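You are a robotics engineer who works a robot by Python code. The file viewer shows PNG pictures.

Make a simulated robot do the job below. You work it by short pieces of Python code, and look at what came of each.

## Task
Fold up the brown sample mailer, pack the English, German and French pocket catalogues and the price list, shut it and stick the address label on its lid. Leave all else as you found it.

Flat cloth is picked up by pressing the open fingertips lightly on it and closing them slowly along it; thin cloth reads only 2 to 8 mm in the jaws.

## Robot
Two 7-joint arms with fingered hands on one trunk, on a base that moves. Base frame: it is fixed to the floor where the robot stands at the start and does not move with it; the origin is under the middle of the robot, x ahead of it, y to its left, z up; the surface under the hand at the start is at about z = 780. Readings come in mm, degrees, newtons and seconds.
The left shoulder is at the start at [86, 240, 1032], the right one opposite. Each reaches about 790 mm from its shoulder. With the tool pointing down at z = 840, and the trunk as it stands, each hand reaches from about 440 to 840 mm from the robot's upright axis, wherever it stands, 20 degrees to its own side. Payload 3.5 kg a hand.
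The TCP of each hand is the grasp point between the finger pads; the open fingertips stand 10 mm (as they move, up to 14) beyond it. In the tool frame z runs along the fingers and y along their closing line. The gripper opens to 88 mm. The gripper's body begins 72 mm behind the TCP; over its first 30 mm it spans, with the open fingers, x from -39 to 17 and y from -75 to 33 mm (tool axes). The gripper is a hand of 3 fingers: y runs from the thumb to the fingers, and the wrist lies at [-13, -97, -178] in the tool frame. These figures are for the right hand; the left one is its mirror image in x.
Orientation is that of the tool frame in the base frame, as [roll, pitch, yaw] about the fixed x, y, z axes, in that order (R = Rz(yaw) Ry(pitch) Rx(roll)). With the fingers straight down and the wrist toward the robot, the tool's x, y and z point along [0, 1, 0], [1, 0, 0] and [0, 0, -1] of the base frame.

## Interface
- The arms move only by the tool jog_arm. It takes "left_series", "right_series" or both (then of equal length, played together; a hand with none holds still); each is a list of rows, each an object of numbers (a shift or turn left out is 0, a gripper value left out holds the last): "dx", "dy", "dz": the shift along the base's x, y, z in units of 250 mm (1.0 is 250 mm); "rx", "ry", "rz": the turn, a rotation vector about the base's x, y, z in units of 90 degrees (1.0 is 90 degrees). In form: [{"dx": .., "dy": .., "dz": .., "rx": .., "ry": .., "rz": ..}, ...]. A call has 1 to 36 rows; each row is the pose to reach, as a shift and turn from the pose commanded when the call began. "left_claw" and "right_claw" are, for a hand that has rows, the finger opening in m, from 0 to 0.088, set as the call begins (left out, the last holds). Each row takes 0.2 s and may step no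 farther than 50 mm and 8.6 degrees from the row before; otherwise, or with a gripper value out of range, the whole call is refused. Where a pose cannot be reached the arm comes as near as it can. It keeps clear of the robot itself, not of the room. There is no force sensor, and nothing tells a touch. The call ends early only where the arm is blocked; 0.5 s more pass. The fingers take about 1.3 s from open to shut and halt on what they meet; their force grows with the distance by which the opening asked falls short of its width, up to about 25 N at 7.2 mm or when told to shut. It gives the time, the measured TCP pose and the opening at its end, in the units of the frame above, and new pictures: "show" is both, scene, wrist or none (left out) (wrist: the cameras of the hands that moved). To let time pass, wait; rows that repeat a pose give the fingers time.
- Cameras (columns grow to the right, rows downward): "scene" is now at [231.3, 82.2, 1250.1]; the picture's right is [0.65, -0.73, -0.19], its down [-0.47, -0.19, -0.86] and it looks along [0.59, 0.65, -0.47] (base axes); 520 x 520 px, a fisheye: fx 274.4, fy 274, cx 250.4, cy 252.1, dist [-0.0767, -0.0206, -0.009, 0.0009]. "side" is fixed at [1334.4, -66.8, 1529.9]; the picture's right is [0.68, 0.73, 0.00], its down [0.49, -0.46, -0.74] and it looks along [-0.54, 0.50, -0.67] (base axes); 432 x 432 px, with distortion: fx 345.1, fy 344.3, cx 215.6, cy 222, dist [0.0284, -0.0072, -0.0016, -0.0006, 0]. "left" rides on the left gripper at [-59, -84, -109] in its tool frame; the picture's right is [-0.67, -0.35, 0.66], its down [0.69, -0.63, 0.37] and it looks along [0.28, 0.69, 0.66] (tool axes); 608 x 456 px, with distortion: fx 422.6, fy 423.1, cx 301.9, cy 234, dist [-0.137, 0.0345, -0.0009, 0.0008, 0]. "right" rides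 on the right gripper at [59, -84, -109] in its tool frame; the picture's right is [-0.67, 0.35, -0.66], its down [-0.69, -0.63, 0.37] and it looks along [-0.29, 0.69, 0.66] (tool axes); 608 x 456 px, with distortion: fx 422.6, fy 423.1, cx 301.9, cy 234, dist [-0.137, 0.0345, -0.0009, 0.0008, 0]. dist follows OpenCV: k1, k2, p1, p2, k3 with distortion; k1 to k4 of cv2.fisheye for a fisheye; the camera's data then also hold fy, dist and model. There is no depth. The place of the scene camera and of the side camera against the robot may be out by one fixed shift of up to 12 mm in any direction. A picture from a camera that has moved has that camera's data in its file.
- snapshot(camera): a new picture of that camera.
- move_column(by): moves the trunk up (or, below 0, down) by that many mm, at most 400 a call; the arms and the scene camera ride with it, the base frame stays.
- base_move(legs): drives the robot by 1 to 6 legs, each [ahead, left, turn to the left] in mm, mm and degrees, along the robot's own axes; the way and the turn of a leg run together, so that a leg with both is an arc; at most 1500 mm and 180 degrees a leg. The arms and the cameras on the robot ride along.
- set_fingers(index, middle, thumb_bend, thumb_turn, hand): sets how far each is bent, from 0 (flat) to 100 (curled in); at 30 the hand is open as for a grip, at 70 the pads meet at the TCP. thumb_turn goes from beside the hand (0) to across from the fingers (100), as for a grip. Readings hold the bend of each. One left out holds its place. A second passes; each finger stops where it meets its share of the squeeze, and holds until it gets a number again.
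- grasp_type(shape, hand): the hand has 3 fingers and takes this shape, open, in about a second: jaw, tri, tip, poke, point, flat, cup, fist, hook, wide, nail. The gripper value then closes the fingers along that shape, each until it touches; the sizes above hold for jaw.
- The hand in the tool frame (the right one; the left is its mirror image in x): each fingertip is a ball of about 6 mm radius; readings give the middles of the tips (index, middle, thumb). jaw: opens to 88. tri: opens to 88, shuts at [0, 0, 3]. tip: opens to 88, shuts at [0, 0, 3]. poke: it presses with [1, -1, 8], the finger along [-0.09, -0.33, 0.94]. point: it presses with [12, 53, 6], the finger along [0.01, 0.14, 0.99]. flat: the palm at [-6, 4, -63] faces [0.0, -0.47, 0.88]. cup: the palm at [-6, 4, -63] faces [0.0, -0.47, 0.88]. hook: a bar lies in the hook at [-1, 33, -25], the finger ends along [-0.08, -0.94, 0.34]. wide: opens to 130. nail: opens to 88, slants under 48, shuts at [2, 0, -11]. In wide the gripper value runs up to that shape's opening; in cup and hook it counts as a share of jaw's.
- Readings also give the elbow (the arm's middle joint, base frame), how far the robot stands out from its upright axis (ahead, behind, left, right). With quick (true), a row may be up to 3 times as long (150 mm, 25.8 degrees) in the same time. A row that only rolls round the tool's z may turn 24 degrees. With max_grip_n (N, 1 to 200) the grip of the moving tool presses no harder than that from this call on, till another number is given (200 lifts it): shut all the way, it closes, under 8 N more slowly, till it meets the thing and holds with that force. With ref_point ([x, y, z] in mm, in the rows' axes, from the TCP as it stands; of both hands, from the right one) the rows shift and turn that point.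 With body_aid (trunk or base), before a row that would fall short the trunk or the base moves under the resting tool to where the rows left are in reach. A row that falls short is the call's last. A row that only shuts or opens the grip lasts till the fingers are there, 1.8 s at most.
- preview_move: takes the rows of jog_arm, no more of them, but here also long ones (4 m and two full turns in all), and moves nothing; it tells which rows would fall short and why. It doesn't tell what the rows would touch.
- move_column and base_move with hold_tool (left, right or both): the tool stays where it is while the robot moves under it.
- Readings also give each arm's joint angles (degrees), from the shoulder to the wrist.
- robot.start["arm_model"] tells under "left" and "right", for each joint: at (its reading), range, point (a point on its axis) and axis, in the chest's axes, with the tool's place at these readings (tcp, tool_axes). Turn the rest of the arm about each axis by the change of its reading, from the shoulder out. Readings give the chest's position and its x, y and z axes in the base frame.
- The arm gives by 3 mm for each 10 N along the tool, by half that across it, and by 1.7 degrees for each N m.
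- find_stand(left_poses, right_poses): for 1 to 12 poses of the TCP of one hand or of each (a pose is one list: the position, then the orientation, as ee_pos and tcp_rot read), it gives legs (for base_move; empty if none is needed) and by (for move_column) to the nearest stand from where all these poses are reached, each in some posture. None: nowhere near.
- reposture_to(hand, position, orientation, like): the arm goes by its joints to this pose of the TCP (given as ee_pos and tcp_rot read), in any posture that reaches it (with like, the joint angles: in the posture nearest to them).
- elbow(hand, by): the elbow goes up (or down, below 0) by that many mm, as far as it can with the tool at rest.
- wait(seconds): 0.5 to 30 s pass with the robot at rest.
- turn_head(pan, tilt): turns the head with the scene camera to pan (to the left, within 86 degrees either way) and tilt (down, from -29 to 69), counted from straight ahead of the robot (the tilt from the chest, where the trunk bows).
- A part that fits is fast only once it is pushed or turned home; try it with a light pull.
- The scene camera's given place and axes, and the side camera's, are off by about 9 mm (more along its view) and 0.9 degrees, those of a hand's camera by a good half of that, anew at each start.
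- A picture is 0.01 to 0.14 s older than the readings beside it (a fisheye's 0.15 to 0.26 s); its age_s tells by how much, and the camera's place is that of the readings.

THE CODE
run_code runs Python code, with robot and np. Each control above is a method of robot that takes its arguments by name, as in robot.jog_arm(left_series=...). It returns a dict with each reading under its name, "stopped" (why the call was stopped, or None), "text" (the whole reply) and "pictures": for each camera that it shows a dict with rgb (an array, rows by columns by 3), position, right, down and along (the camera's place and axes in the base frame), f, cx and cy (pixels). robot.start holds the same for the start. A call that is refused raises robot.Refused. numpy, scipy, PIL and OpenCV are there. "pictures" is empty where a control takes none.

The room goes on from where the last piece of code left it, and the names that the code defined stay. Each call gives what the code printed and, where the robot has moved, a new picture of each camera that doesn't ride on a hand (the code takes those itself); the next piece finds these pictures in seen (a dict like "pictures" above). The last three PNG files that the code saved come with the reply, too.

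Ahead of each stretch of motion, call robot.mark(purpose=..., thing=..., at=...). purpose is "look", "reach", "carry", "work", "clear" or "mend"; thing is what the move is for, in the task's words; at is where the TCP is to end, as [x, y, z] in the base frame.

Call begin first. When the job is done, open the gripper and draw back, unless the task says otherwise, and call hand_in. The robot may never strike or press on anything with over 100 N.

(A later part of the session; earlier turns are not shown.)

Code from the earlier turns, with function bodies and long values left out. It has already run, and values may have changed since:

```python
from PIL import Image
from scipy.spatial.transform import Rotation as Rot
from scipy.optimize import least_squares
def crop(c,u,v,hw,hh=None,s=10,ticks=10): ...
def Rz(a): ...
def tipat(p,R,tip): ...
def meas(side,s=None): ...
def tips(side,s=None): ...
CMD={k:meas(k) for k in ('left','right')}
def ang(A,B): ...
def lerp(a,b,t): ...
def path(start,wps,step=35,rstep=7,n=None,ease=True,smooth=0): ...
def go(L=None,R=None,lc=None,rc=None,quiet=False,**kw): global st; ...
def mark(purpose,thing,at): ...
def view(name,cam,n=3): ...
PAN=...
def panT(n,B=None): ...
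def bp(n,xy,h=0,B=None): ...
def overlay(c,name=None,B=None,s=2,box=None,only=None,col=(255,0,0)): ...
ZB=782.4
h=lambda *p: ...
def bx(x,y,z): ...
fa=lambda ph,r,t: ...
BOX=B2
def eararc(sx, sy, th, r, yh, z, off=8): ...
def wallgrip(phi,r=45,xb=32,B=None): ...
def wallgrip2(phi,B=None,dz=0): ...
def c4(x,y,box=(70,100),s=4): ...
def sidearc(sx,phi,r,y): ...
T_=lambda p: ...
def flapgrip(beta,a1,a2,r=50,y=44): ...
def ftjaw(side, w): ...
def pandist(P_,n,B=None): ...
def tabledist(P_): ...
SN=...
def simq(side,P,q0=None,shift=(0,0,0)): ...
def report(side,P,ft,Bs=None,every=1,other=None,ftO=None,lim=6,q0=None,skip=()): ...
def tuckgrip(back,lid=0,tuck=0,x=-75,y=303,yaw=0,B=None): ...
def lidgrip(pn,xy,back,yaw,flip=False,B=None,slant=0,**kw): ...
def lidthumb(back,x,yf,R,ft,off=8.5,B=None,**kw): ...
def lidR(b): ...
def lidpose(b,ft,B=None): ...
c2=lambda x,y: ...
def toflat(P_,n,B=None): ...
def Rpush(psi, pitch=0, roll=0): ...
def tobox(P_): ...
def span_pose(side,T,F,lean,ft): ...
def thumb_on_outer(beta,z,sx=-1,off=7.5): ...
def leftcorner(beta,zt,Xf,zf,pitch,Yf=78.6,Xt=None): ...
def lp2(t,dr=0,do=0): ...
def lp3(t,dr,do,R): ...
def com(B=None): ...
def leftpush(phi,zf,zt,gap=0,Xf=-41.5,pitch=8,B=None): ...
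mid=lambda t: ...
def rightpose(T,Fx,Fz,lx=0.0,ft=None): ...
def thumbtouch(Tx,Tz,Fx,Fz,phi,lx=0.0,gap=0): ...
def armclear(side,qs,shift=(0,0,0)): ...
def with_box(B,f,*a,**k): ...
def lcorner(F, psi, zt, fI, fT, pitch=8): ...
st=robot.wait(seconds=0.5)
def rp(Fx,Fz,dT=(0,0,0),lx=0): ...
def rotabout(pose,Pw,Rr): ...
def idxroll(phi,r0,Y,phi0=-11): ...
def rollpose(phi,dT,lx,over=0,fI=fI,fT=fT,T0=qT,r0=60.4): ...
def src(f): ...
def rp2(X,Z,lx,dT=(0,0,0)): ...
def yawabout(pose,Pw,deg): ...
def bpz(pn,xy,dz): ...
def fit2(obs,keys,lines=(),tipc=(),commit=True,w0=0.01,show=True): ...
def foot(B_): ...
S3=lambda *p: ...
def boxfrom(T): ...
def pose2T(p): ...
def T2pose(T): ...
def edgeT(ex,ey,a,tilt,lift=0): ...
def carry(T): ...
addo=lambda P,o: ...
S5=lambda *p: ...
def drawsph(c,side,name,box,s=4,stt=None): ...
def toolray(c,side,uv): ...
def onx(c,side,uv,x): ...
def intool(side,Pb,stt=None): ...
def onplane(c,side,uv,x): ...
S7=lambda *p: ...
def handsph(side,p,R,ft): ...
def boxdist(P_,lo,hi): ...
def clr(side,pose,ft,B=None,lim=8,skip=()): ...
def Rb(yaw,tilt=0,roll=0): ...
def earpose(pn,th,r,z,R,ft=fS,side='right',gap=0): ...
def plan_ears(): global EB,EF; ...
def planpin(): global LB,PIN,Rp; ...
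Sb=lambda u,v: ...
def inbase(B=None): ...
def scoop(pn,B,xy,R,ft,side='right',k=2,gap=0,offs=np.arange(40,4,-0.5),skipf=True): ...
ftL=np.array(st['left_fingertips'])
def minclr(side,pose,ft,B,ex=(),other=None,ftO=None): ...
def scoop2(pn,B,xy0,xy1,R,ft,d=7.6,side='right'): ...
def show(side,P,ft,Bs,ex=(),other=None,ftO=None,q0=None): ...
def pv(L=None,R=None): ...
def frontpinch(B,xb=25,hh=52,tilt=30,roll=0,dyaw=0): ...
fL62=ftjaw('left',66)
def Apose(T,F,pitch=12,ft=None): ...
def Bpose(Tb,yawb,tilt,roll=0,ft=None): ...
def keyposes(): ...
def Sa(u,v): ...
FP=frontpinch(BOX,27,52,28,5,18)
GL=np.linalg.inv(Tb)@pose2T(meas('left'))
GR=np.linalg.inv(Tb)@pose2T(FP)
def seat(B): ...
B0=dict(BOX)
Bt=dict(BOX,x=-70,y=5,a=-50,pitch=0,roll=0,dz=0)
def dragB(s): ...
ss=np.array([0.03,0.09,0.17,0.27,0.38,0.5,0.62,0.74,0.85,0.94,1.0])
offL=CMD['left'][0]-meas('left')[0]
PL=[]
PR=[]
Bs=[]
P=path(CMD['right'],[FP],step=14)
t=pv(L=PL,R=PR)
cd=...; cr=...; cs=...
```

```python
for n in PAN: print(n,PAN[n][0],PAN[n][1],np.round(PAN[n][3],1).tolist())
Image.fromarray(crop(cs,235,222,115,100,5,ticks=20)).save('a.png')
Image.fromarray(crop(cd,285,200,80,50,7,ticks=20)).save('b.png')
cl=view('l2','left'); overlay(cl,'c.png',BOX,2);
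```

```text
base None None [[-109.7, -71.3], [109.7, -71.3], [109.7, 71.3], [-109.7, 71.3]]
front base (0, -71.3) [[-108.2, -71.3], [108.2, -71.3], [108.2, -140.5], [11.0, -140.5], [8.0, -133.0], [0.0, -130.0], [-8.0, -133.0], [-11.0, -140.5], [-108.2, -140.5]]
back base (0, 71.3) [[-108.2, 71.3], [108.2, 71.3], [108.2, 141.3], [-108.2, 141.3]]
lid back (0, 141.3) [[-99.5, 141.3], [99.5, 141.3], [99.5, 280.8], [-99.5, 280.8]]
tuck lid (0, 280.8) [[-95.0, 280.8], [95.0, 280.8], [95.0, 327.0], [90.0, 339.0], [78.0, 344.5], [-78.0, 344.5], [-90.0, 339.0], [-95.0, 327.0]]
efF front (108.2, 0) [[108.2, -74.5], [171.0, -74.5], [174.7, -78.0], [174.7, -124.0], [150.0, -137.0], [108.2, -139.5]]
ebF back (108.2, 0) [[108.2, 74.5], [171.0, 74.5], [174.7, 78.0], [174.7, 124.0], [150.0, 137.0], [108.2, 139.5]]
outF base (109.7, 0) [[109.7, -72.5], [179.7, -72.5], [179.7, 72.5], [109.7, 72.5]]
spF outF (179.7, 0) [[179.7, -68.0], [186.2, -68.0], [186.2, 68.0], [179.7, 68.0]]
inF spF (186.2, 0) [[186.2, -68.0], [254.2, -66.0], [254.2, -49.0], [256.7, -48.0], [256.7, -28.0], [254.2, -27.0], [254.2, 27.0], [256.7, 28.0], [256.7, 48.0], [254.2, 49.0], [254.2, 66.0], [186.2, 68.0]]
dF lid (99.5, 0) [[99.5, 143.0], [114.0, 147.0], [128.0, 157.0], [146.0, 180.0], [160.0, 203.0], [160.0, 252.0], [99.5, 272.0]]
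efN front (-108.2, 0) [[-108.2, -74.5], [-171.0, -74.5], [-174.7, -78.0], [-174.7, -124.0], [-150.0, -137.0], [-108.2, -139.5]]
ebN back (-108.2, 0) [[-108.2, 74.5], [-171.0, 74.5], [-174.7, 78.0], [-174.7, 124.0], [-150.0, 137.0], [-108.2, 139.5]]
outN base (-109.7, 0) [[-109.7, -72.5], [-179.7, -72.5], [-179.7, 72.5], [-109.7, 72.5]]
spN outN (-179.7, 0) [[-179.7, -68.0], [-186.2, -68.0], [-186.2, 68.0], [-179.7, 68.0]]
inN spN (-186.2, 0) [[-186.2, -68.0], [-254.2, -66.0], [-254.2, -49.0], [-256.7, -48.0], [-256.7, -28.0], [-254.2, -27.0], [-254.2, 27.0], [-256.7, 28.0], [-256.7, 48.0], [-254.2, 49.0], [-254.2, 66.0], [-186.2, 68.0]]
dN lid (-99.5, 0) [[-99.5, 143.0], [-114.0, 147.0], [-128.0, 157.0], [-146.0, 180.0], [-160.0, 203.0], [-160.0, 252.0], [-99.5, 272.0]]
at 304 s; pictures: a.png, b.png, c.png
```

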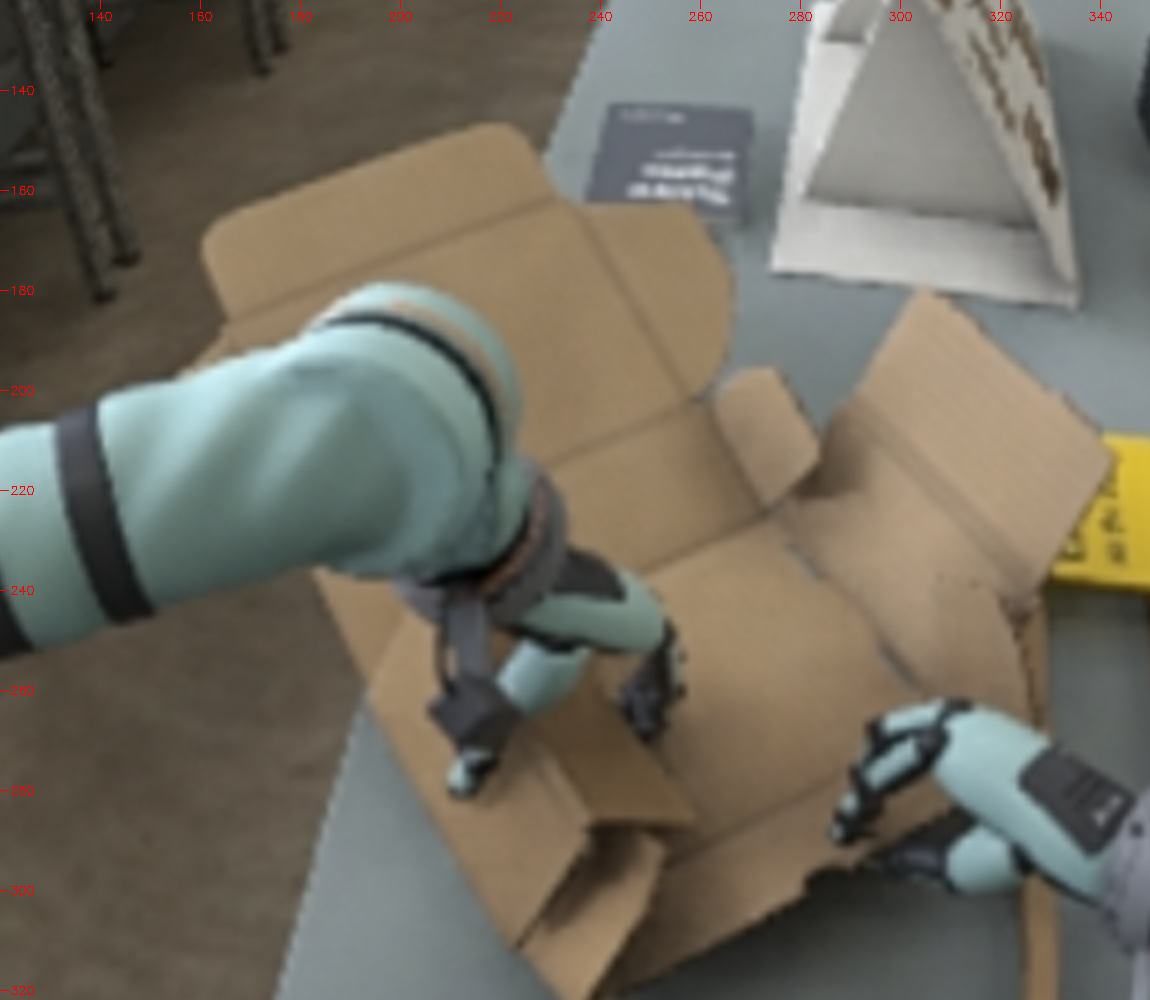

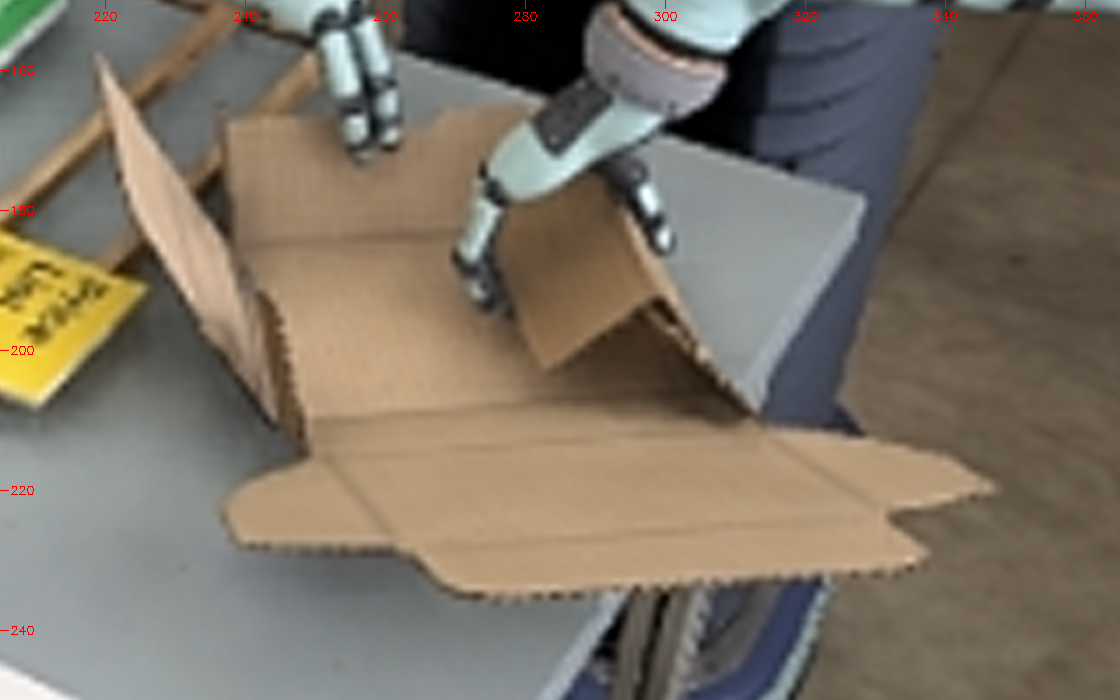

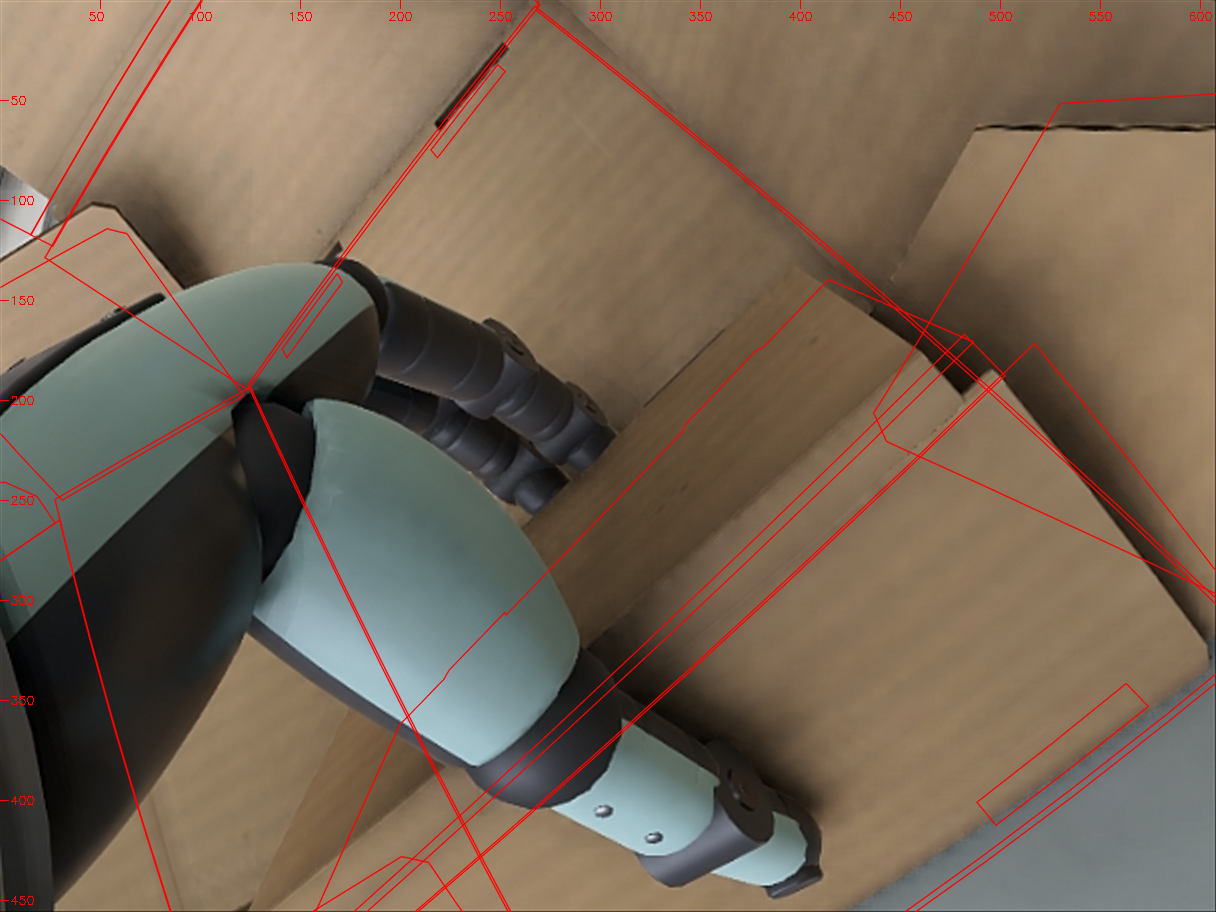

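```python
Sc=lambda u,v:(205+u/7,150+v/7)
print(h(2,2))
obs=[(cs,('outN',(-109.7,-72.5),-1),Sa(518,950)),(cs,('outN',(-109.7,72.5),-1),Sa(364,692)),(cs,('base',(109.7,71.3),0),Sa(768,515)),
(cs,('inF',(254.2,66),0),Sa(922,288)),(cs,('inF',(254.2,-66),0),Sa(1115,455)),(cs,('dF',(160,252),0),Sa(690,205)),(cs,('lid',(99.5,280.8),0),Sa(566,198)),
(cs,('inN',(-254.2,-66),-1),Sa(695,824)),(cs,('outN',(-179.7,-72.5),-1),Sa(588,832)),(cs,('ebF',(174.7,76),0),Sa(818,458)),
(cd,('front',(108.2,-140.5),0),Sc(228,122)),(cd,('base',(109.7,-71.3),0),Sc(238,248)),(cd,('inN',(-254.2,66),-1),Sc(548,372)),(cd,('inF',(254.2,-66),0),Sc(97,55)),
(cd,('dN',(-160,252),0),Sc(995,490)),(cd,('dF',(160,252),0),Sc(238,545)),(cd,('outN',(-179.7,72.5),0),Sc(660,297)),
(cl,('base',(104.3,-53),0),h(505,46)),(cl,('base',(104.3,-23),0),h(438,127)),(cl,('outN',(-179.7,-72.5),-1),h(994,370)),(cl,('inN',(-254.2,-66),-2),h(792,267)),(cl,('outN',(-109.7,-72.5),-2),h(1212,660)),(cl,('inN',(-186.2,-68),-2),h(922,350)),
(cl,('efN',(-150,-137),-2),h(975,127))]
B=fit2(obs,['x','y','a','front','back','lid','outN','spN','inN','efN','outF','spF','ebF'])
overlay(cs,'a.png',BOX,5,(120,122,350,322)); overlay(cl,'b.png',BOX,2); overlay(cr,'c.png',BOX,2);
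```

```text
(1.0, 1.0)
{'x': -59.9, 'y': -5.3, 'a': -52.7, 'front': 75.5, 'back': 30.1, 'lid': -7.6, 'outN': 113.8, 'spN': 9.8, 'inN': 103.0, 'efN': 181.3, 'outF': 45.8, 'spF': 23.7, 'ebF': 88.3} resid [[3.0, -1.3], [3.2, 1.0], [1.7, -1.6], [-1.5, -1.3], [-0.5, -0.6], [-0.9, -1.1], [-0.1, -0.7], [-1.3, -1.1], [-0.9, 0.5], [0.1, 0.3], [-1.4, 1.2], [-3.3, 1.1], [1.2, -0.3], [-1.2, 2.0], [-0.7, -0.4], [-0.5, 1.4], [2.4, 0.1], [-7.5, -3.2], [-7.7, -2.8], [1.9, -2.3], [1.0, -1.1], [-14.9, -22.4], [-0.1, -0.2], [16.5, 21.8]] []
at 304 s; pictures: a.png, b.png, c.png
```

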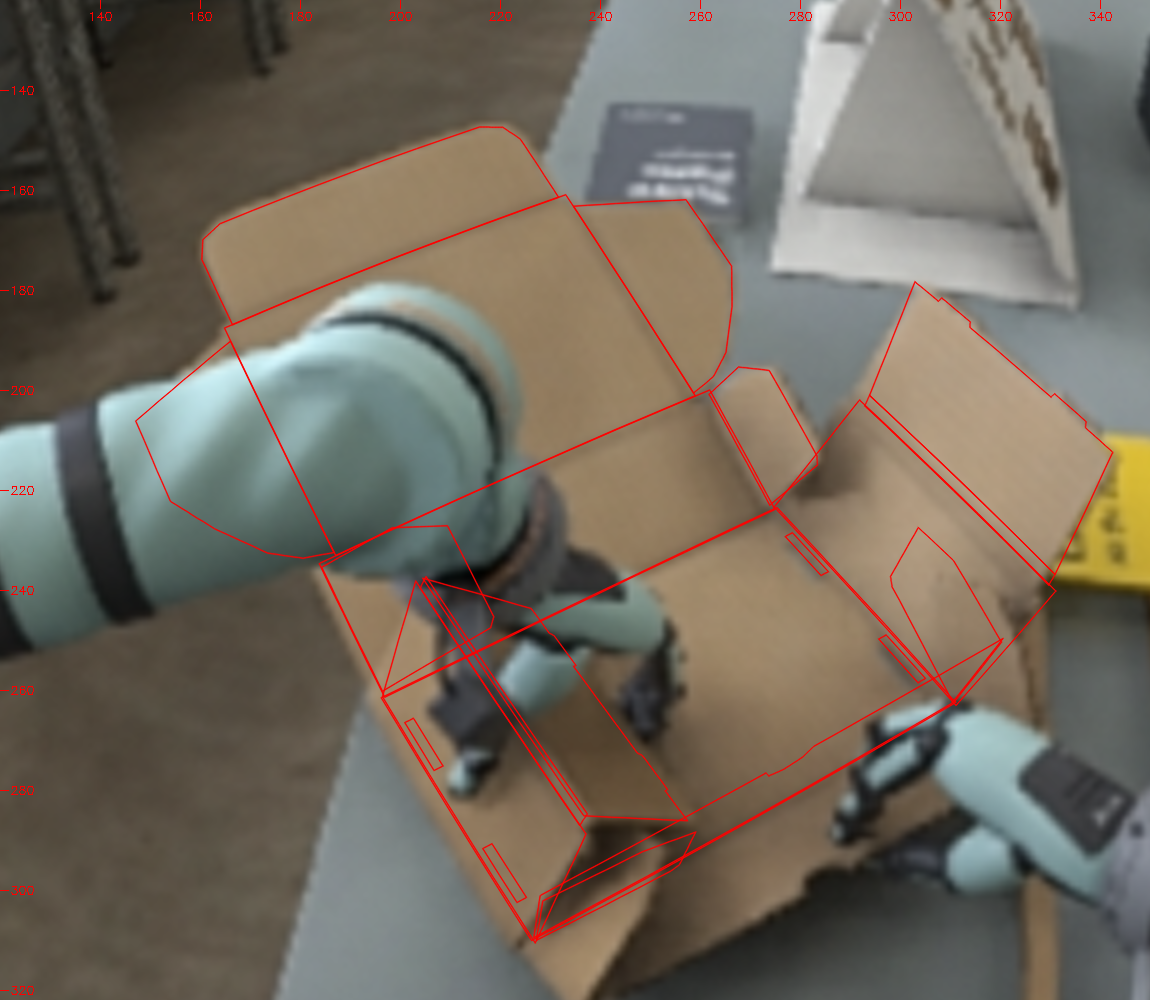

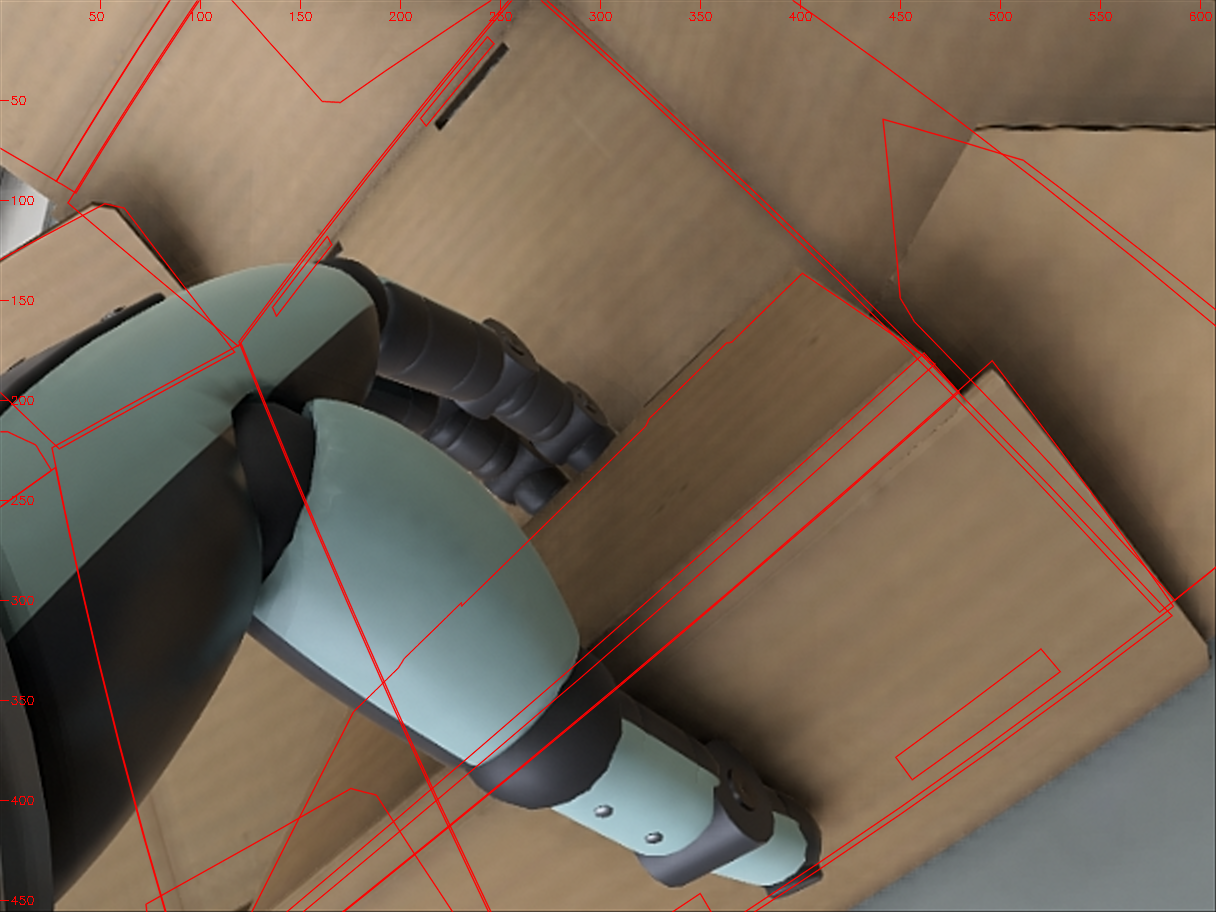

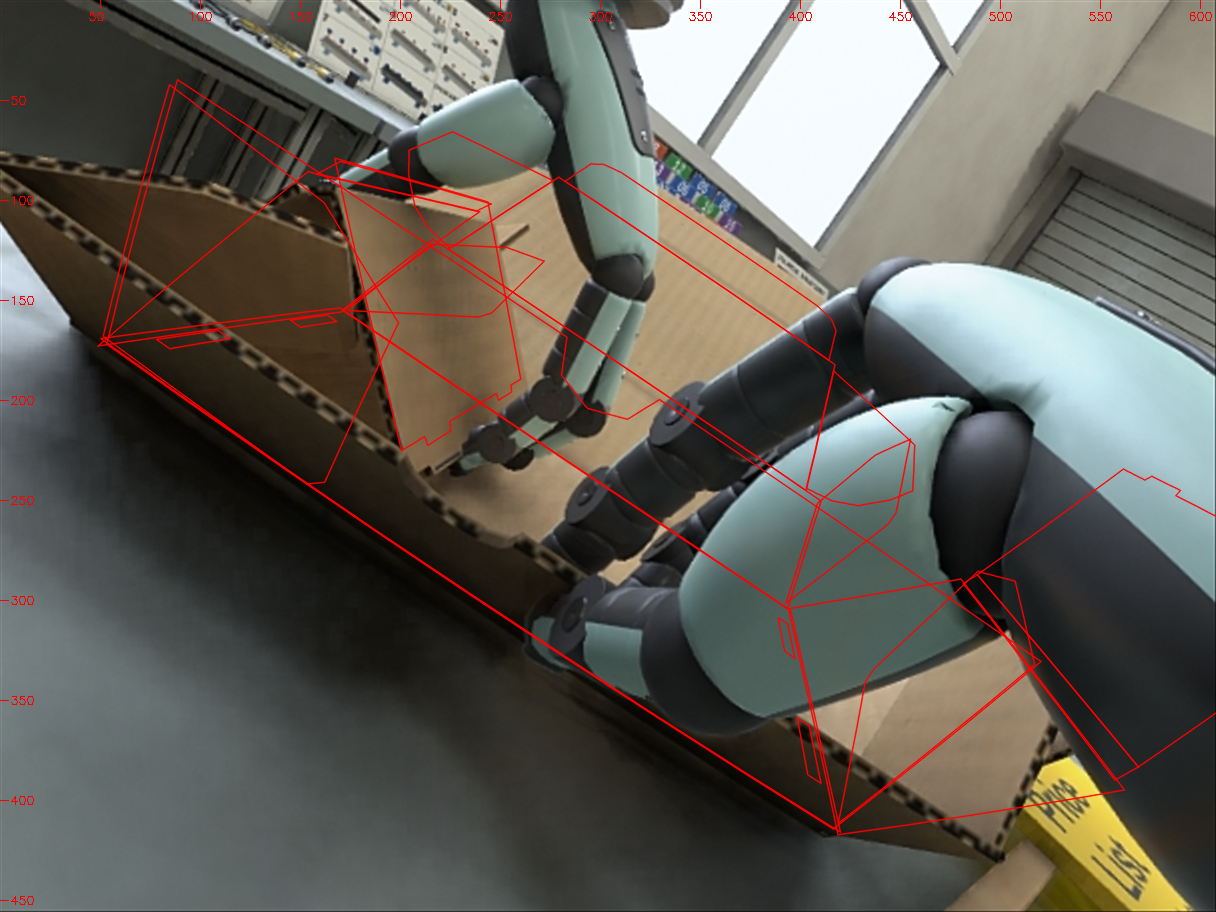

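```python
BOX.update(front=38,efN=140)
obs2=obs[:-1]+[(cr,('front',(108.2,-140.5),-1),h(1003,858)),(cr,('base',(108.2,-71.3),-2),h(826,836)),(cr,('base',(-109.7,-72.5),-2),h(70,322)),(cr,('inN',(-254.2,-66),-1),h(405,470)),(cs,('efN',(-174.7,-124),-1),Sa(662,850)),(cl,('efN',(-174.7,-124),-2),h(975,127))]
obs2=[o for i,o in enumerate(obs2) if i!=21]
B=fit2(obs2,['x','y','a','front','back','lid','outN','spN','inN','efN','outF','spF','ebF'])
overlay(cs,'a.png',BOX,5,(120,122,350,322)); overlay(cl,'b.png',BOX,2); overlay(cr,'c.png',BOX,2);
```

```text
{'x': -63.4, 'y': -2.3, 'a': -53.5, 'front': 37.9, 'back': 27.9, 'lid': -4.1, 'outN': 119.7, 'spN': 12.9, 'inN': 93.6, 'efN': 145.9, 'outF': 51.3, 'spF': 11.9, 'ebF': 85.4} resid [[0.5, -0.3], [1.8, 1.4], [1.2, -0.4], [-0.7, -1.0], [-0.1, 0.2], [-0.6, -0.5], [0.1, -0.4], [-0.2, -0.4], [-0.4, 1.1], [0.0, 0.1], [-2.0, 0.5], [-1.9, 0.5], [-0.1, 0.5], [-0.5, 0.9], [-0.2, -0.1], [-0.3, 0.6], [1.3, 1.0], [-0.6, -2.7], [-1.8, -2.0], [0.8, -0.5], [2.3, -2.3], [-1.7, -0.2], [-1.2, -1.9], [-6.1, -3.1], [4.3, 5.6], [-0.3, -1.4], [-0.2, -1.1], [1.4, 0.2]] []
at 304 s; pictures: a.png, b.png, c.png
```

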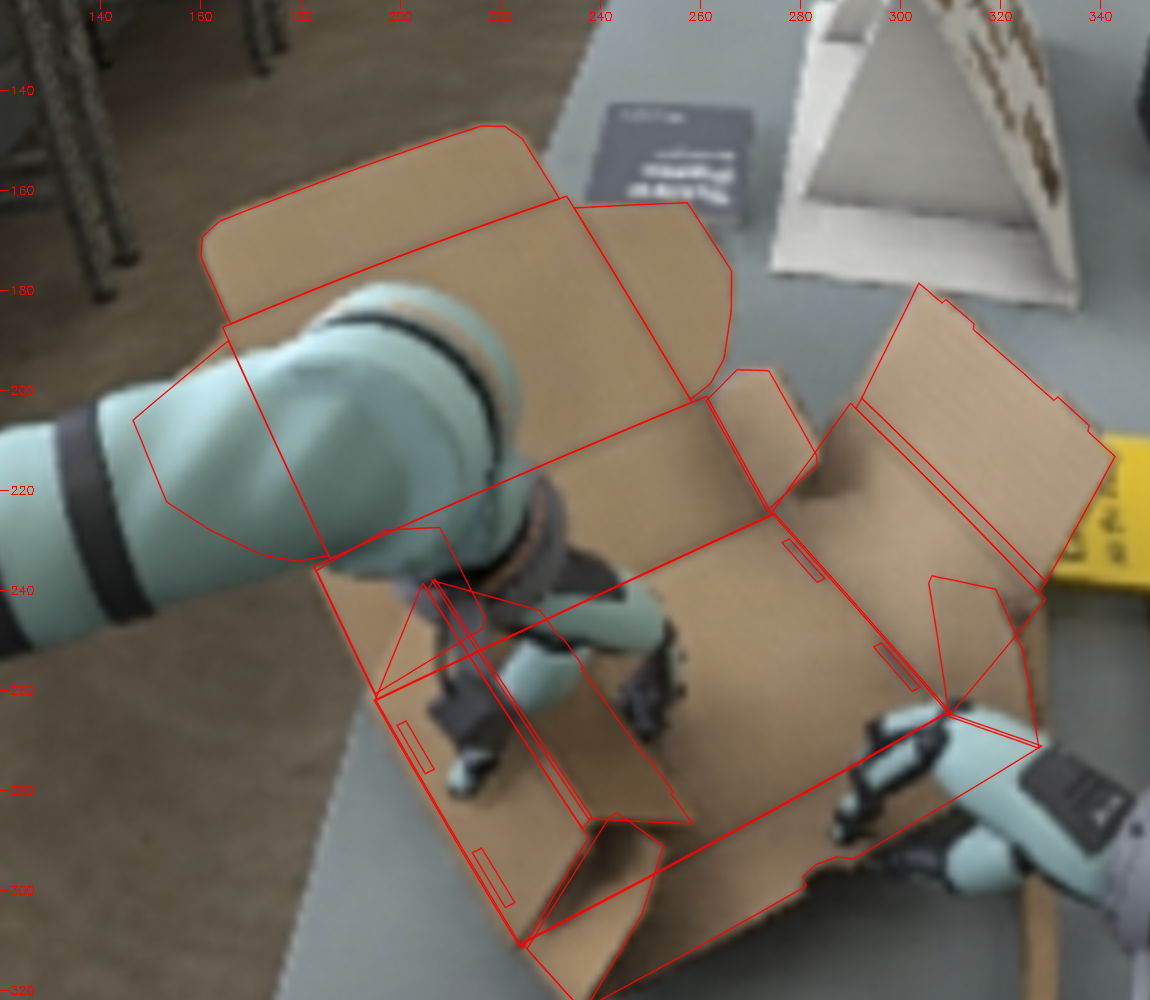

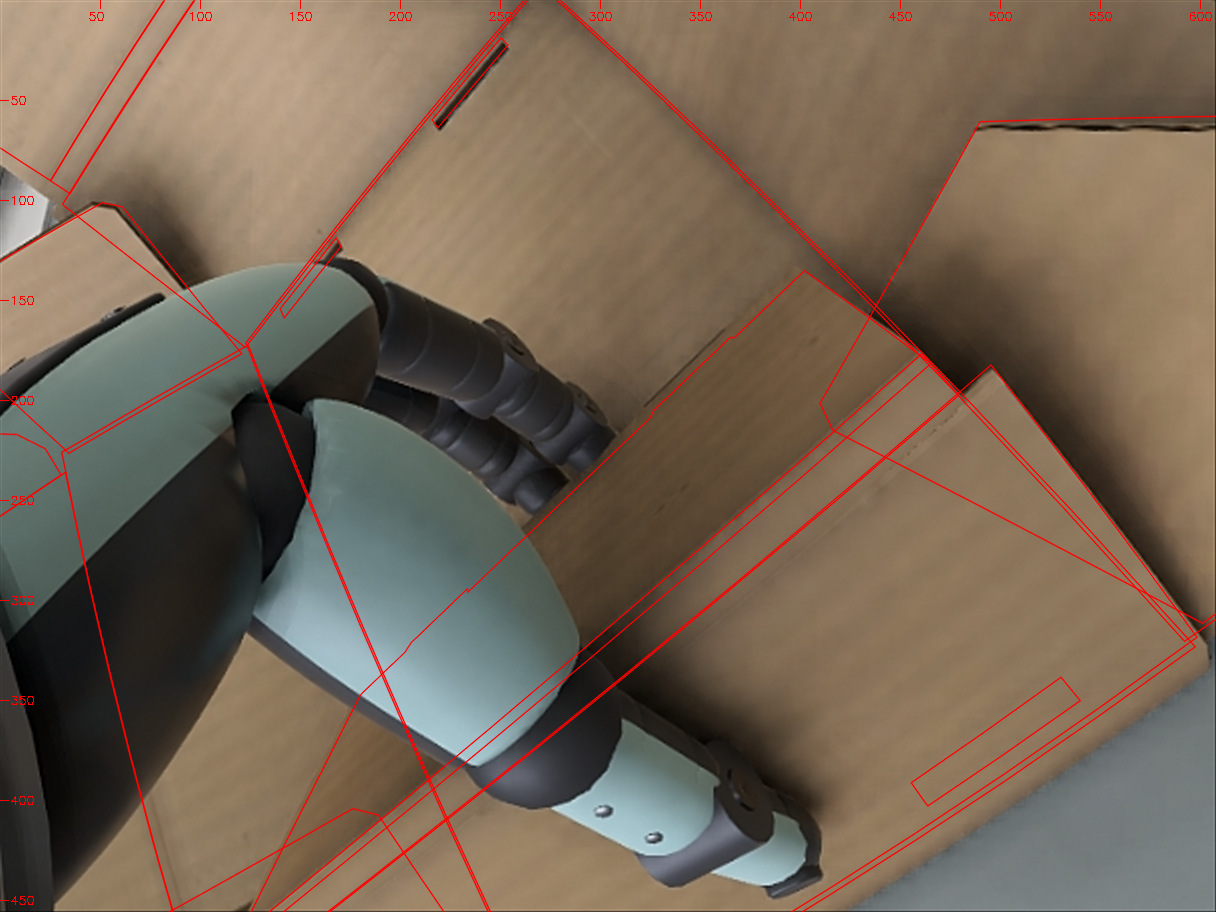

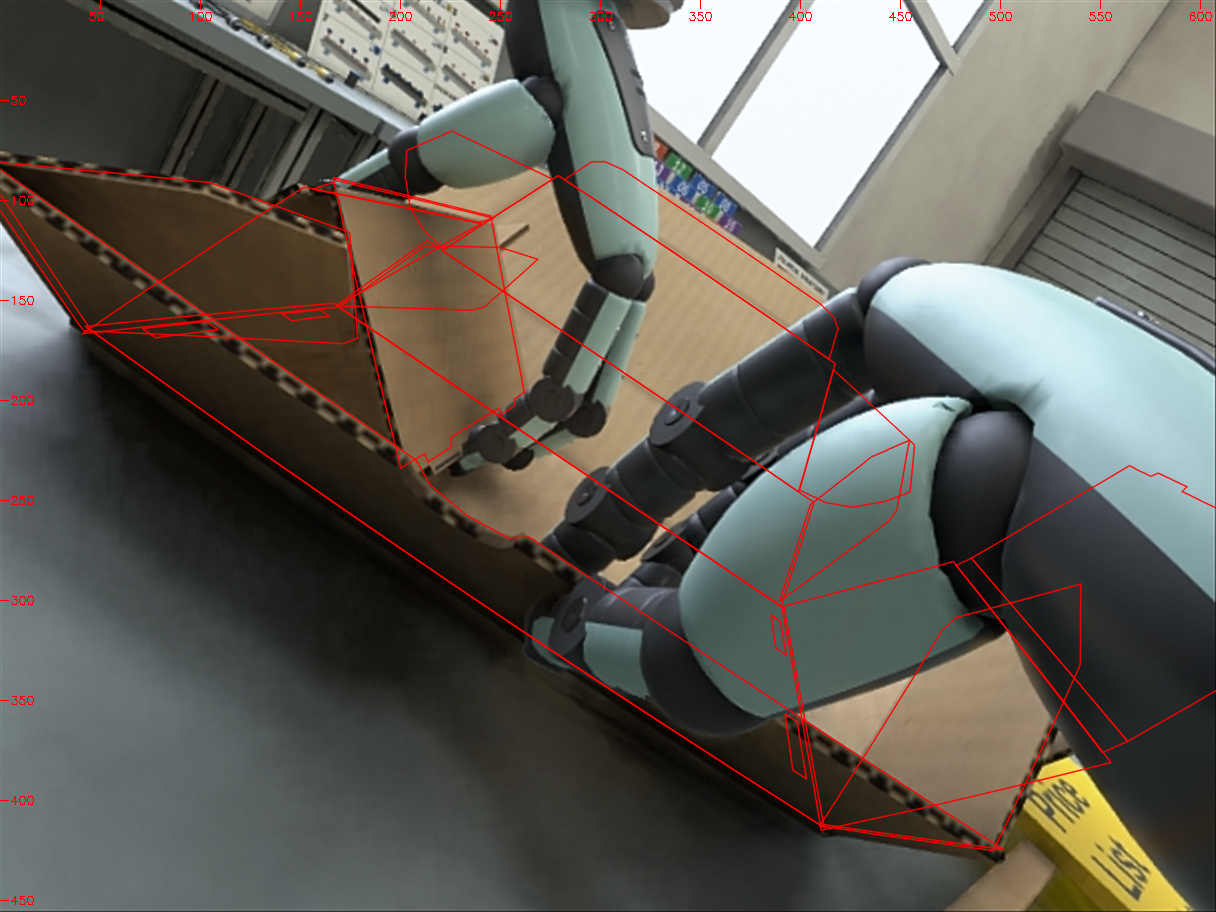

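```python
mL=meas('left'); ftL=np.array(st['left_fingertips']); fL88=ftjaw('left',88)
Tb=panT('base',BOX); GL=np.linalg.inv(Tb)@pose2T(mL); print(GL.round(2))
print([tobox(t).round(1) for t in tips('left')])
def flapsim(pose,ft,B,guess):
    """least-energy flap angles that leave the hand clear"""
    c,r_=handsph('left',pose[0],pose[1],ft)
    def pen(x):
        Bq=dict(B,outN=x[0],spN=x[1],inN=x[2]); o=[]
        for n in ('outN','spN','inN'):
            d=pandist(c,n,Bq)-r_; o.append(np.minimum(d+2*(np.array(SN)=='t1'),0))
        return np.concatenate(o)
    x=np.array(guess,float)
    for it in range(40):
        x0=x.copy(); tgt=x0+np.clip(np.array([64,12,68.])-x0,-2,2)
        x=least_squares(lambda x:np.r_[pen(x)*3,(x-tgt)*[1,1,1]],x0,max_nfev=6).x
        if np.abs(x-x0).max()<0.1: break
    return x
ax=Rz(BOX['a'])@[0,1,0]; cp=bx(-109.7,0,0)
def relpose(th,dx,dz,dy=0):
    p=rotabout(mL,cp,Rot.from_rotvec(-np.radians(th)*ax).as_matrix()); return (p[0]+Rz(BOX['a'])@[dx,dy,dz],p[1])
x=[120,13,94]
for th,dx,dz in [(0,0,0),(7,-1,1),(14,-3,4),(21,-6,8),(28,-10,14),(35,-16,22),(42,-26,30),(48,-45,38),(50,-70,40),(50,-100,35)]:
    p=relpose(th,dx,dz); x=flapsim(p,fL88,BOX,x); B=dict(BOX,outN=x[0],spN=x[1],inN=x[2],efN=90,ebN=90)
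    print(th,x.round(),[tobox(p[0]+p[1]@f).round() for f in fL88[[0,2]]],clr('left',p,fL88,B,lim=6))
```

```text
[[ -0.    1.   -0.3 -51.3]
 [  1.    0.   -0.  -10.6]
 [  0.   -0.3  -1.   18.6]
 [  0.    0.    0.    1. ]]
[array([-22.1, -14.1,   7. ]), array([-21.4,  -0.5,   6.4]), array([-97.8, -11.7,  30. ])]
0 [123.  13.  78.] [array([ -5., -14.,   3.]), array([-100.,  -13.,   31.])] ['base:m_tip:-4', 'outN:t1:2', 'spN:t1:-2', 'inN:t1:-2', 'table:m_tip:-2']
7 [123.  14.  78.] [array([ -7., -14.,  17.]), array([-104.,  -13.,   33.])] ['inN:i4:-0']
14 [123.  14.  78.] [array([-11., -14.,  33.]), array([-110.,  -13.,   37.])] ['inN:m_tip:-0']
21 [121.  14.  70.] [array([-19., -14.,  49.]), array([-117.,  -13.,   41.])] ['inN:m_tip:-0']
28 [109.  14.  70.] [array([-28., -14.,  66.]), array([-125.,  -13.,   46.])] ['inN:m_tip:-0']
35 [95. 14. 70.] [array([-41., -14.,  85.]), array([-135.,  -13.,   53.])] ['inN:m_tip:-0']
42 [79. 14. 69.] [array([-60., -14., 103.]), array([-149.,  -13.,   60.])] ['inN:m_tip:-0']
48 [64. 12. 68.] [array([-87., -14., 118.]), array([-171.,  -13.,   66.])] ['inN:m_tip:3']
50 [64. 12. 68.] [array([-115.,  -14.,  123.]), array([-197.,  -13.,   68.])] []
50 [64. 12. 68.] [array([-145.,  -14.,  118.]), array([-227.,  -13.,   63.])] []
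at 304 s; pictures: none, as the robot has not moved
```

```python
Br=dict(BOX,outN=64,spN=12,inN=68,efN=85,ebN=85,front=36,back=29)
def wallpt(pn,X,s,d,B):
    """point d outside the inner face of the front/back wall, s from its crease"""
    return bp(pn,(X,(71.3+s)*(1 if pn=='back' else -1)),-d,B)
def Aor(yawu,pitch,roll=0):
    """left hand lying flat; closing line at yawu in the box frame, fingers pitched down; roll lifts the thumb"""
    u=np.array([np.cos(np.radians(yawu)),np.sin(np.radians(yawu)),0]); z=np.array([u[1],-u[0],0]); z=z*np.cos(np.radians(pitch))+[0,0,-np.sin(np.radians(pitch))]
    return Rz(BOX['a'])@np.c_[np.cross(u,z),u,z]@Rz(roll)
for yawu in (20,28,36):
  for pitch in (0,6,12):
    for roll in (-10,0,10):
        R=Aor(yawu,pitch,roll); p=tipat(wallpt('back',-80,58,8.5,Br),R,fL62[0])
        print(yawu,pitch,roll,[tobox(p[0]+R@f).round().tolist() for f in fL62],clr('left',p,fL62,Br,lim=5))
```

```text
20 0 -10 [[-80.0, 126.0, 21.0], [-81.0, 124.0, 7.0], [-153.0, 100.0, 29.0]] ['back:i_tip:0', 'lid:i4:4', 'table:m_tip:3']
20 0 0 [[-80.0, 126.0, 21.0], [-79.0, 125.0, 7.0], [-153.0, 100.0, 16.0]] ['back:i_tip:0', 'lid:i4:4', 'table:m_tip:3']
20 0 10 [[-80.0, 126.0, 21.0], [-77.0, 126.0, 7.0], [-151.0, 100.0, 2.0]] ['back:i_tip:0', 'lid:i4:4', 'table:m_tip:3']
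20 6 -10 [[-80.0, 126.0, 21.0], [-82.0, 126.0, 7.0], [-152.0, 99.0, 29.0]] ['back:i_tip:0', 'lid:i4:3', 'dN:thenar:1', 'table:m_tip:4']
20 6 0 [[-80.0, 126.0, 21.0], [-80.0, 127.0, 7.0], [-153.0, 100.0, 16.0]] ['back:i_tip:0', 'lid:i4:3', 'table:m_tip:3']
20 6 10 [[-80.0, 126.0, 21.0], [-77.0, 127.0, 7.0], [-152.0, 102.0, 2.0]] ['back:i_tip:0', 'lid:i4:3', 'table:m_tip:3']
20 12 -10 [[-80.0, 126.0, 21.0], [-82.0, 127.0, 7.0], [-152.0, 98.0, 29.0]] ['back:i_tip:0', 'lid:i4:2', 'dN:thenar:-2', 'table:m_tip:4']
20 12 0 [[-80.0, 126.0, 21.0], [-80.0, 128.0, 7.0], [-153.0, 100.0, 16.0]] ['back:i_tip:0', 'lid:i4:2', 'dN:thenar:4', 'table:m_tip:4']
20 12 10 [[-80.0, 126.0, 21.0], [-78.0, 129.0, 7.0], [-152.0, 104.0, 3.0]] ['back:i_tip:0', 'lid:i4:2', 'dN:i_pip:5', 'table:m_tip:4']
28 0 -10 [[-80.0, 126.0, 21.0], [-81.0, 124.0, 7.0], [-148.0, 90.0, 29.0]] ['back:i_tip:0', 'lid:i4:4', 'table:m_tip:3']
28 0 0 [[-80.0, 126.0, 21.0], [-79.0, 125.0, 7.0], [-149.0, 90.0, 16.0]] ['back:i_tip:0', 'lid:i4:4', 'table:m_tip:3']
28 0 10 [[-80.0, 126.0, 21.0], [-77.0, 126.0, 7.0], [-147.0, 91.0, 2.0]] ['back:i_tip:0', 'lid:i4:4', 'table:m_tip:3']
28 6 -10 [[-80.0, 126.0, 21.0], [-82.0, 125.0, 7.0], [-148.0, 89.0, 29.0]] ['back:i_tip:0', 'lid:i4:3', 'dN:b4:5', 'table:m_tip:4']
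28 6 0 [[-80.0, 126.0, 21.0], [-80.0, 127.0, 7.0], [-149.0, 90.0, 16.0]] ['back:i_tip:0', 'lid:i4:3', 'table:m_tip:3']
28 6 10 [[-80.0, 126.0, 21.0], [-78.0, 128.0, 7.0], [-148.0, 92.0, 2.0]] ['back:i_tip:0', 'lid:i4:3', 'table:m_tip:3']
28 12 -10 [[-80.0, 126.0, 21.0], [-83.0, 127.0, 7.0], [-147.0, 88.0, 29.0]] ['back:i_tip:0', 'lid:i4:1', 'dN:b4:-4', 'table:m_tip:4']
28 12 0 [[-80.0, 126.0, 21.0], [-80.0, 128.0, 7.0], [-149.0, 91.0, 16.0]] ['back:i_tip:0', 'lid:i4:1', 'dN:i_pip:2', 'table:m_tip:4']
28 12 10 [[-80.0, 126.0, 21.0], [-78.0, 129.0, 7.0], [-149.0, 94.0, 3.0]] ['back:i_tip:0', 'lid:i4:1', 'dN:i_pip:3', 'table:m_tip:4']
36 0 -10 [[-80.0, 126.0, 21.0], [-81.0, 124.0, 7.0], [-143.0, 81.0, 29.0]] ['back:i_tip:0', 'lid:i4:4', 'table:m_tip:3']
36 0 0 [[-80.0, 126.0, 21.0], [-79.0, 125.0, 7.0], [-143.0, 80.0, 16.0]] ['back:i_tip:0', 'lid:i4:4', 'table:m_tip:3']
36 0 10 [[-80.0, 126.0, 21.0], [-77.0, 127.0, 7.0], [-141.0, 82.0, 2.0]] ['back:i_tip:0', 'lid:i4:4', 'table:m_tip:3']
36 6 -10 [[-80.0, 126.0, 21.0], [-82.0, 125.0, 7.0], [-142.0, 80.0, 29.0]] ['back:i_tip:0', 'lid:i4:2', 'dN:i_pip:4', 'table:m_tip:4']
36 6 0 [[-80.0, 126.0, 21.0], [-80.0, 127.0, 7.0], [-143.0, 81.0, 16.0]] ['back:i_tip:0', 'lid:i4:2', 'dN:i3:5', 'table:m_tip:3']
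36 6 10 [[-80.0, 126.0, 21.0], [-78.0, 128.0, 7.0], [-142.0, 83.0, 2.0]] ['back:i_tip:0', 'lid:i4:2', 'dN:i3:5', 'table:m_tip:3']
36 12 -10 [[-80.0, 126.0, 21.0], [-83.0, 126.0, 7.0], [-142.0, 79.0, 29.0]] ['back:i_tip:0', 'lid:i_pip:1', 'dN:i_mc:-3', 'table:m_tip:4']
36 12 0 [[-80.0, 126.0, 21.0], [-81.0, 128.0, 7.0], [-144.0, 81.0, 16.0]] ['back:i_tip:0', 'lid:i4:1', 'dN:i_mc:0', 'table:m_tip:4']
36 12 10 [[-80.0, 126.0, 21.0], [-79.0, 129.0, 7.0], [-144.0, 85.0, 3.0]] ['back:i_tip:0', 'lid:i4:1', 'dN:i_pip:2', 'table:m_tip:4']
at 304 s; pictures: none, as the robot has not moved
```

```python
RA0=Aor(26,3,-8); A0=tipat(wallpt('back',-80,59,9,Br),RA0,fL62[0])
Apre=(A0[0]+Rz(BOX['a'])@[-62,26,6],RA0)
print(clr('left',A0,fL62,Br),clr('left',Apre,fL62,Br,lim=20),Apre[0].round())
rel=[relpose(*a) for a in [(3,0,1),(9,-1,2),(16,-3,5),(23,-7,9),(30,-11,15),(37,-18,23),(43,-28,31),(48,-47,38),(53,-72,42,5)]]
print(ang(rel[-1][1],RA0))
mid=(bx(-225,60,70),lerp(rel[-1],Apre,0.55)[1])
tr=path(rel[-1],[mid,Apre],step=30,rstep=8,smooth=2,ease=False)
PL=rel+tr; print(len(PL))
show('left',PL,fL88,Br,ex=[])
print(pv(L=PL))
```

```text
['back:i_tip:1', 'lid:i4:4', 'table:m_tip:4'] ['dN:i_tip:11'] [-58. 223. 809.]
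90.5801094202953
21
0 [-103.   33.  805.] (2.5, 'base:m_tip') [ 64.  45. -59. 101.  86. -79.  36.] err 0
1 [-105.   36.  812.] (-4.1, 'inN:thenar') [ 60.  48. -56. 105.  82. -74.  34.] err 0
2 [-109.   41.  821.] (-18.4, 'inN:thenar') [ 55.  51. -52. 110.  77. -67.  31.] err 0
3 [-114.   48.  831.] (-14.5, 'inN:t1') [ 50.  55. -48. 114.  74. -59.  27.] err 0
4 [-119.   55.  843.] (-6.1, 'inN:t2') [ 44.  58. -44. 118.  71. -50.  23.] err 0
5 [-127.   65.  855.] (-7.3, 'inN:t3') [ 38.  61. -40. 121.  69. -41.  18.] err 0
6 [-136.   78.  867.] (3.7, 'spN:t_tip') [ 32.  65. -37. 123.  69. -31.  12.] err 0
7 [-150.   97.  876.] (2.6, 'inN:m_tip') [ 27.  71. -36. 125.  72. -19.   3.] err 0
8 [-164.  124.  882.] (27.9, 'inN:m_tip') [ 39.  87. -58. 127.  71.   9.  -5.] err 0
9 [-162.  138.  878.] (27.5, 'inN:m_tip') [ 55.  90. -77. 123.  52.  18.  19.] err 0
10 [-159.  151.  873.] (26.8, 'inN:m_tip') [ 64.  90. -89. 118.  39.  25.  37.] err 0
11 [-157.  165.  869.] (25.9, 'inN:m_tip') [ 70.  89. -97. 113.  30.  32.  50.] err 0
12 [-155.  179.  864.] (24.8, 'inN:m_tip') [  74.   88. -102.  107.   23.   39.   60.] err 0
13 [-152.  191.  859.] (23.2, 'inN:m_tip') [  76.   86. -106.  101.   18.   47.   68.] err 0
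14 [-145.  202.  854.] (24.3, 'inN:m_tip') [  76.   83. -109.   94.   14.   55.   75.] err 0
15 [-136.  210.  848.] (27.5, 'inN:i_tip') [  77.   79. -111.   87.   11.   63.   81.] err 0
16 [-124.  215.  841.] (31.5, 'outN:i_tip') [  76.   74. -112.   78.    9.   71.   86.] err 0
17 [-109.  218.  833.] (30.4, 'dN:m3') [  75.   68. -113.   68.    7.   80.   92.] err 0
18 [-92. 219. 825.] (17.9, 'dN:m4') [  73.   60. -114.   55.    5.   90.   97.] err 0
19 [-75. 221. 817.] (4.8, 'dN:i4') [  70.   51. -115.   38.    2.  103.  102.] err 0
20 [-58. 223. 809.] (10.8, 'dN:i_tip') [  63.   36. -108.    5.  -10.  124.  107.] err 9
every row is in reach
at 304 s; pictures: scene, side
```

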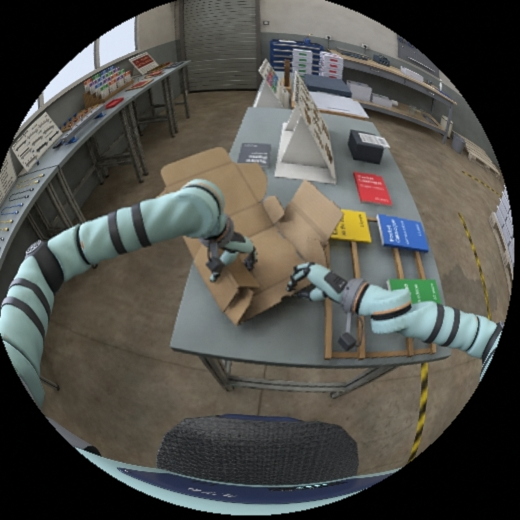

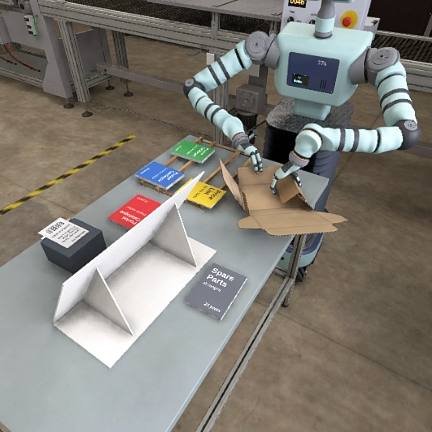

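```python
Apre=(A0[0]+Rz(BOX['a'])@[-56,-6,2],RA0)
print(clr('left',Apre,fL62,Br,lim=25),clr('left',Apre,fL88,Br,lim=25),Apre[0].round(),tobox(Apre[0]).round())
mid=(bx(-215,40,68),lerp(rel[-1],Apre,0.5)[1]); mid2=(bx(-200,80,34),lerp(rel[-1],Apre,0.85)[1])
tr=path(rel[-1],[mid,mid2,Apre],step=30,rstep=8,smooth=1.5,ease=False)
PL=rel+tr; print(len(PL))
q=show('left',PL,fL88,Br,ex=[])
print(pv(L=PL)); show('left',[A0],fL62,Br,q0=q)
```

```text
['back:i_tip:22', 'ebN:i_tip:21', 'dN:i3:16'] ['back:i_tip:13', 'lid:i_tip:24', 'ebN:i_tip:13', 'dN:i3:12'] [-80. 199. 805.] [-172.  106.   23.]
21
0 [-103.   33.  805.] (2.5, 'base:m_tip') [ 64.  45. -59. 101.  86. -79.  36.] err 0
1 [-105.   36.  812.] (-4.1, 'inN:thenar') [ 60.  48. -56. 105.  82. -74.  34.] err 0
2 [-109.   41.  821.] (-18.4, 'inN:thenar') [ 55.  51. -52. 110.  77. -67.  31.] err 0
3 [-114.   48.  831.] (-14.5, 'inN:t1') [ 50.  55. -48. 114.  74. -59.  27.] err 0
4 [-119.   55.  843.] (-6.1, 'inN:t2') [ 44.  58. -44. 118.  71. -50.  23.] err 0
5 [-127.   65.  855.] (-7.3, 'inN:t3') [ 38.  61. -40. 121.  69. -41.  18.] err 0
6 [-136.   78.  867.] (3.7, 'spN:t_tip') [ 32.  65. -37. 123.  69. -31.  12.] err 0
7 [-150.   97.  876.] (2.6, 'inN:m_tip') [ 27.  71. -36. 125.  72. -19.   3.] err 0
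8 [-164.  124.  882.] (27.9, 'inN:m_tip') [ 39.  87. -58. 127.  71.   9.  -5.] err 0
9 [-163.  136.  877.] (26.5, 'inN:m_tip') [ 54.  89. -77. 123.  53.  17.  18.] err 0
10 [-162.  147.  872.] (24.7, 'inN:m_tip') [ 63.  90. -88. 119.  41.  24.  35.] err 0
11 [-162.  159.  866.] (22.8, 'inN:m_tip') [ 69.  89. -96. 114.  32.  30.  48.] err 0
12 [-161.  171.  861.] (20.6, 'inN:m_tip') [  73.   88. -101.  109.   25.   37.   59.] err 0
13 [-159.  182.  855.] (18.1, 'inN:m_tip') [  75.   86. -105.  104.   20.   45.   67.] err 0
14 [-155.  190.  849.] (17.1, 'spN:m_tip') [  76.   83. -108.   97.   16.   52.   73.] err 0
15 [-149.  196.  842.] (18.3, 'spN:m_tip') [  76.   79. -110.   91.   13.   59.   79.] err 0
16 [-140.  200.  834.] (16.9, 'outN:i_tip') [  75.   75. -112.   83.   12.   67.   85.] err 0
17 [-129.  202.  826.] (19.3, 'outN:i_tip') [  74.   70. -113.   75.   10.   74.   90.] err 0
18 [-116.  203.  819.] (26.6, 'outN:i_tip') [  73.   64. -114.   65.    8.   83.   95.] err 0
19 [-101.  203.  812.] (24.6, 'dN:i3') [  71.   57. -115.   54.    7.   92.  100.] err 0
20 [-80. 199. 805.] (11.6, 'dN:i3') [  68.   48. -115.   37.    4.  104.  106.] err 0
every row is in reach
0 [-42. 157. 803.] (1.0, 'back:i_tip') [  66.   32. -115.   11.    3.  112.  112.] err 1
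at 304 s; pictures: scene, side
```

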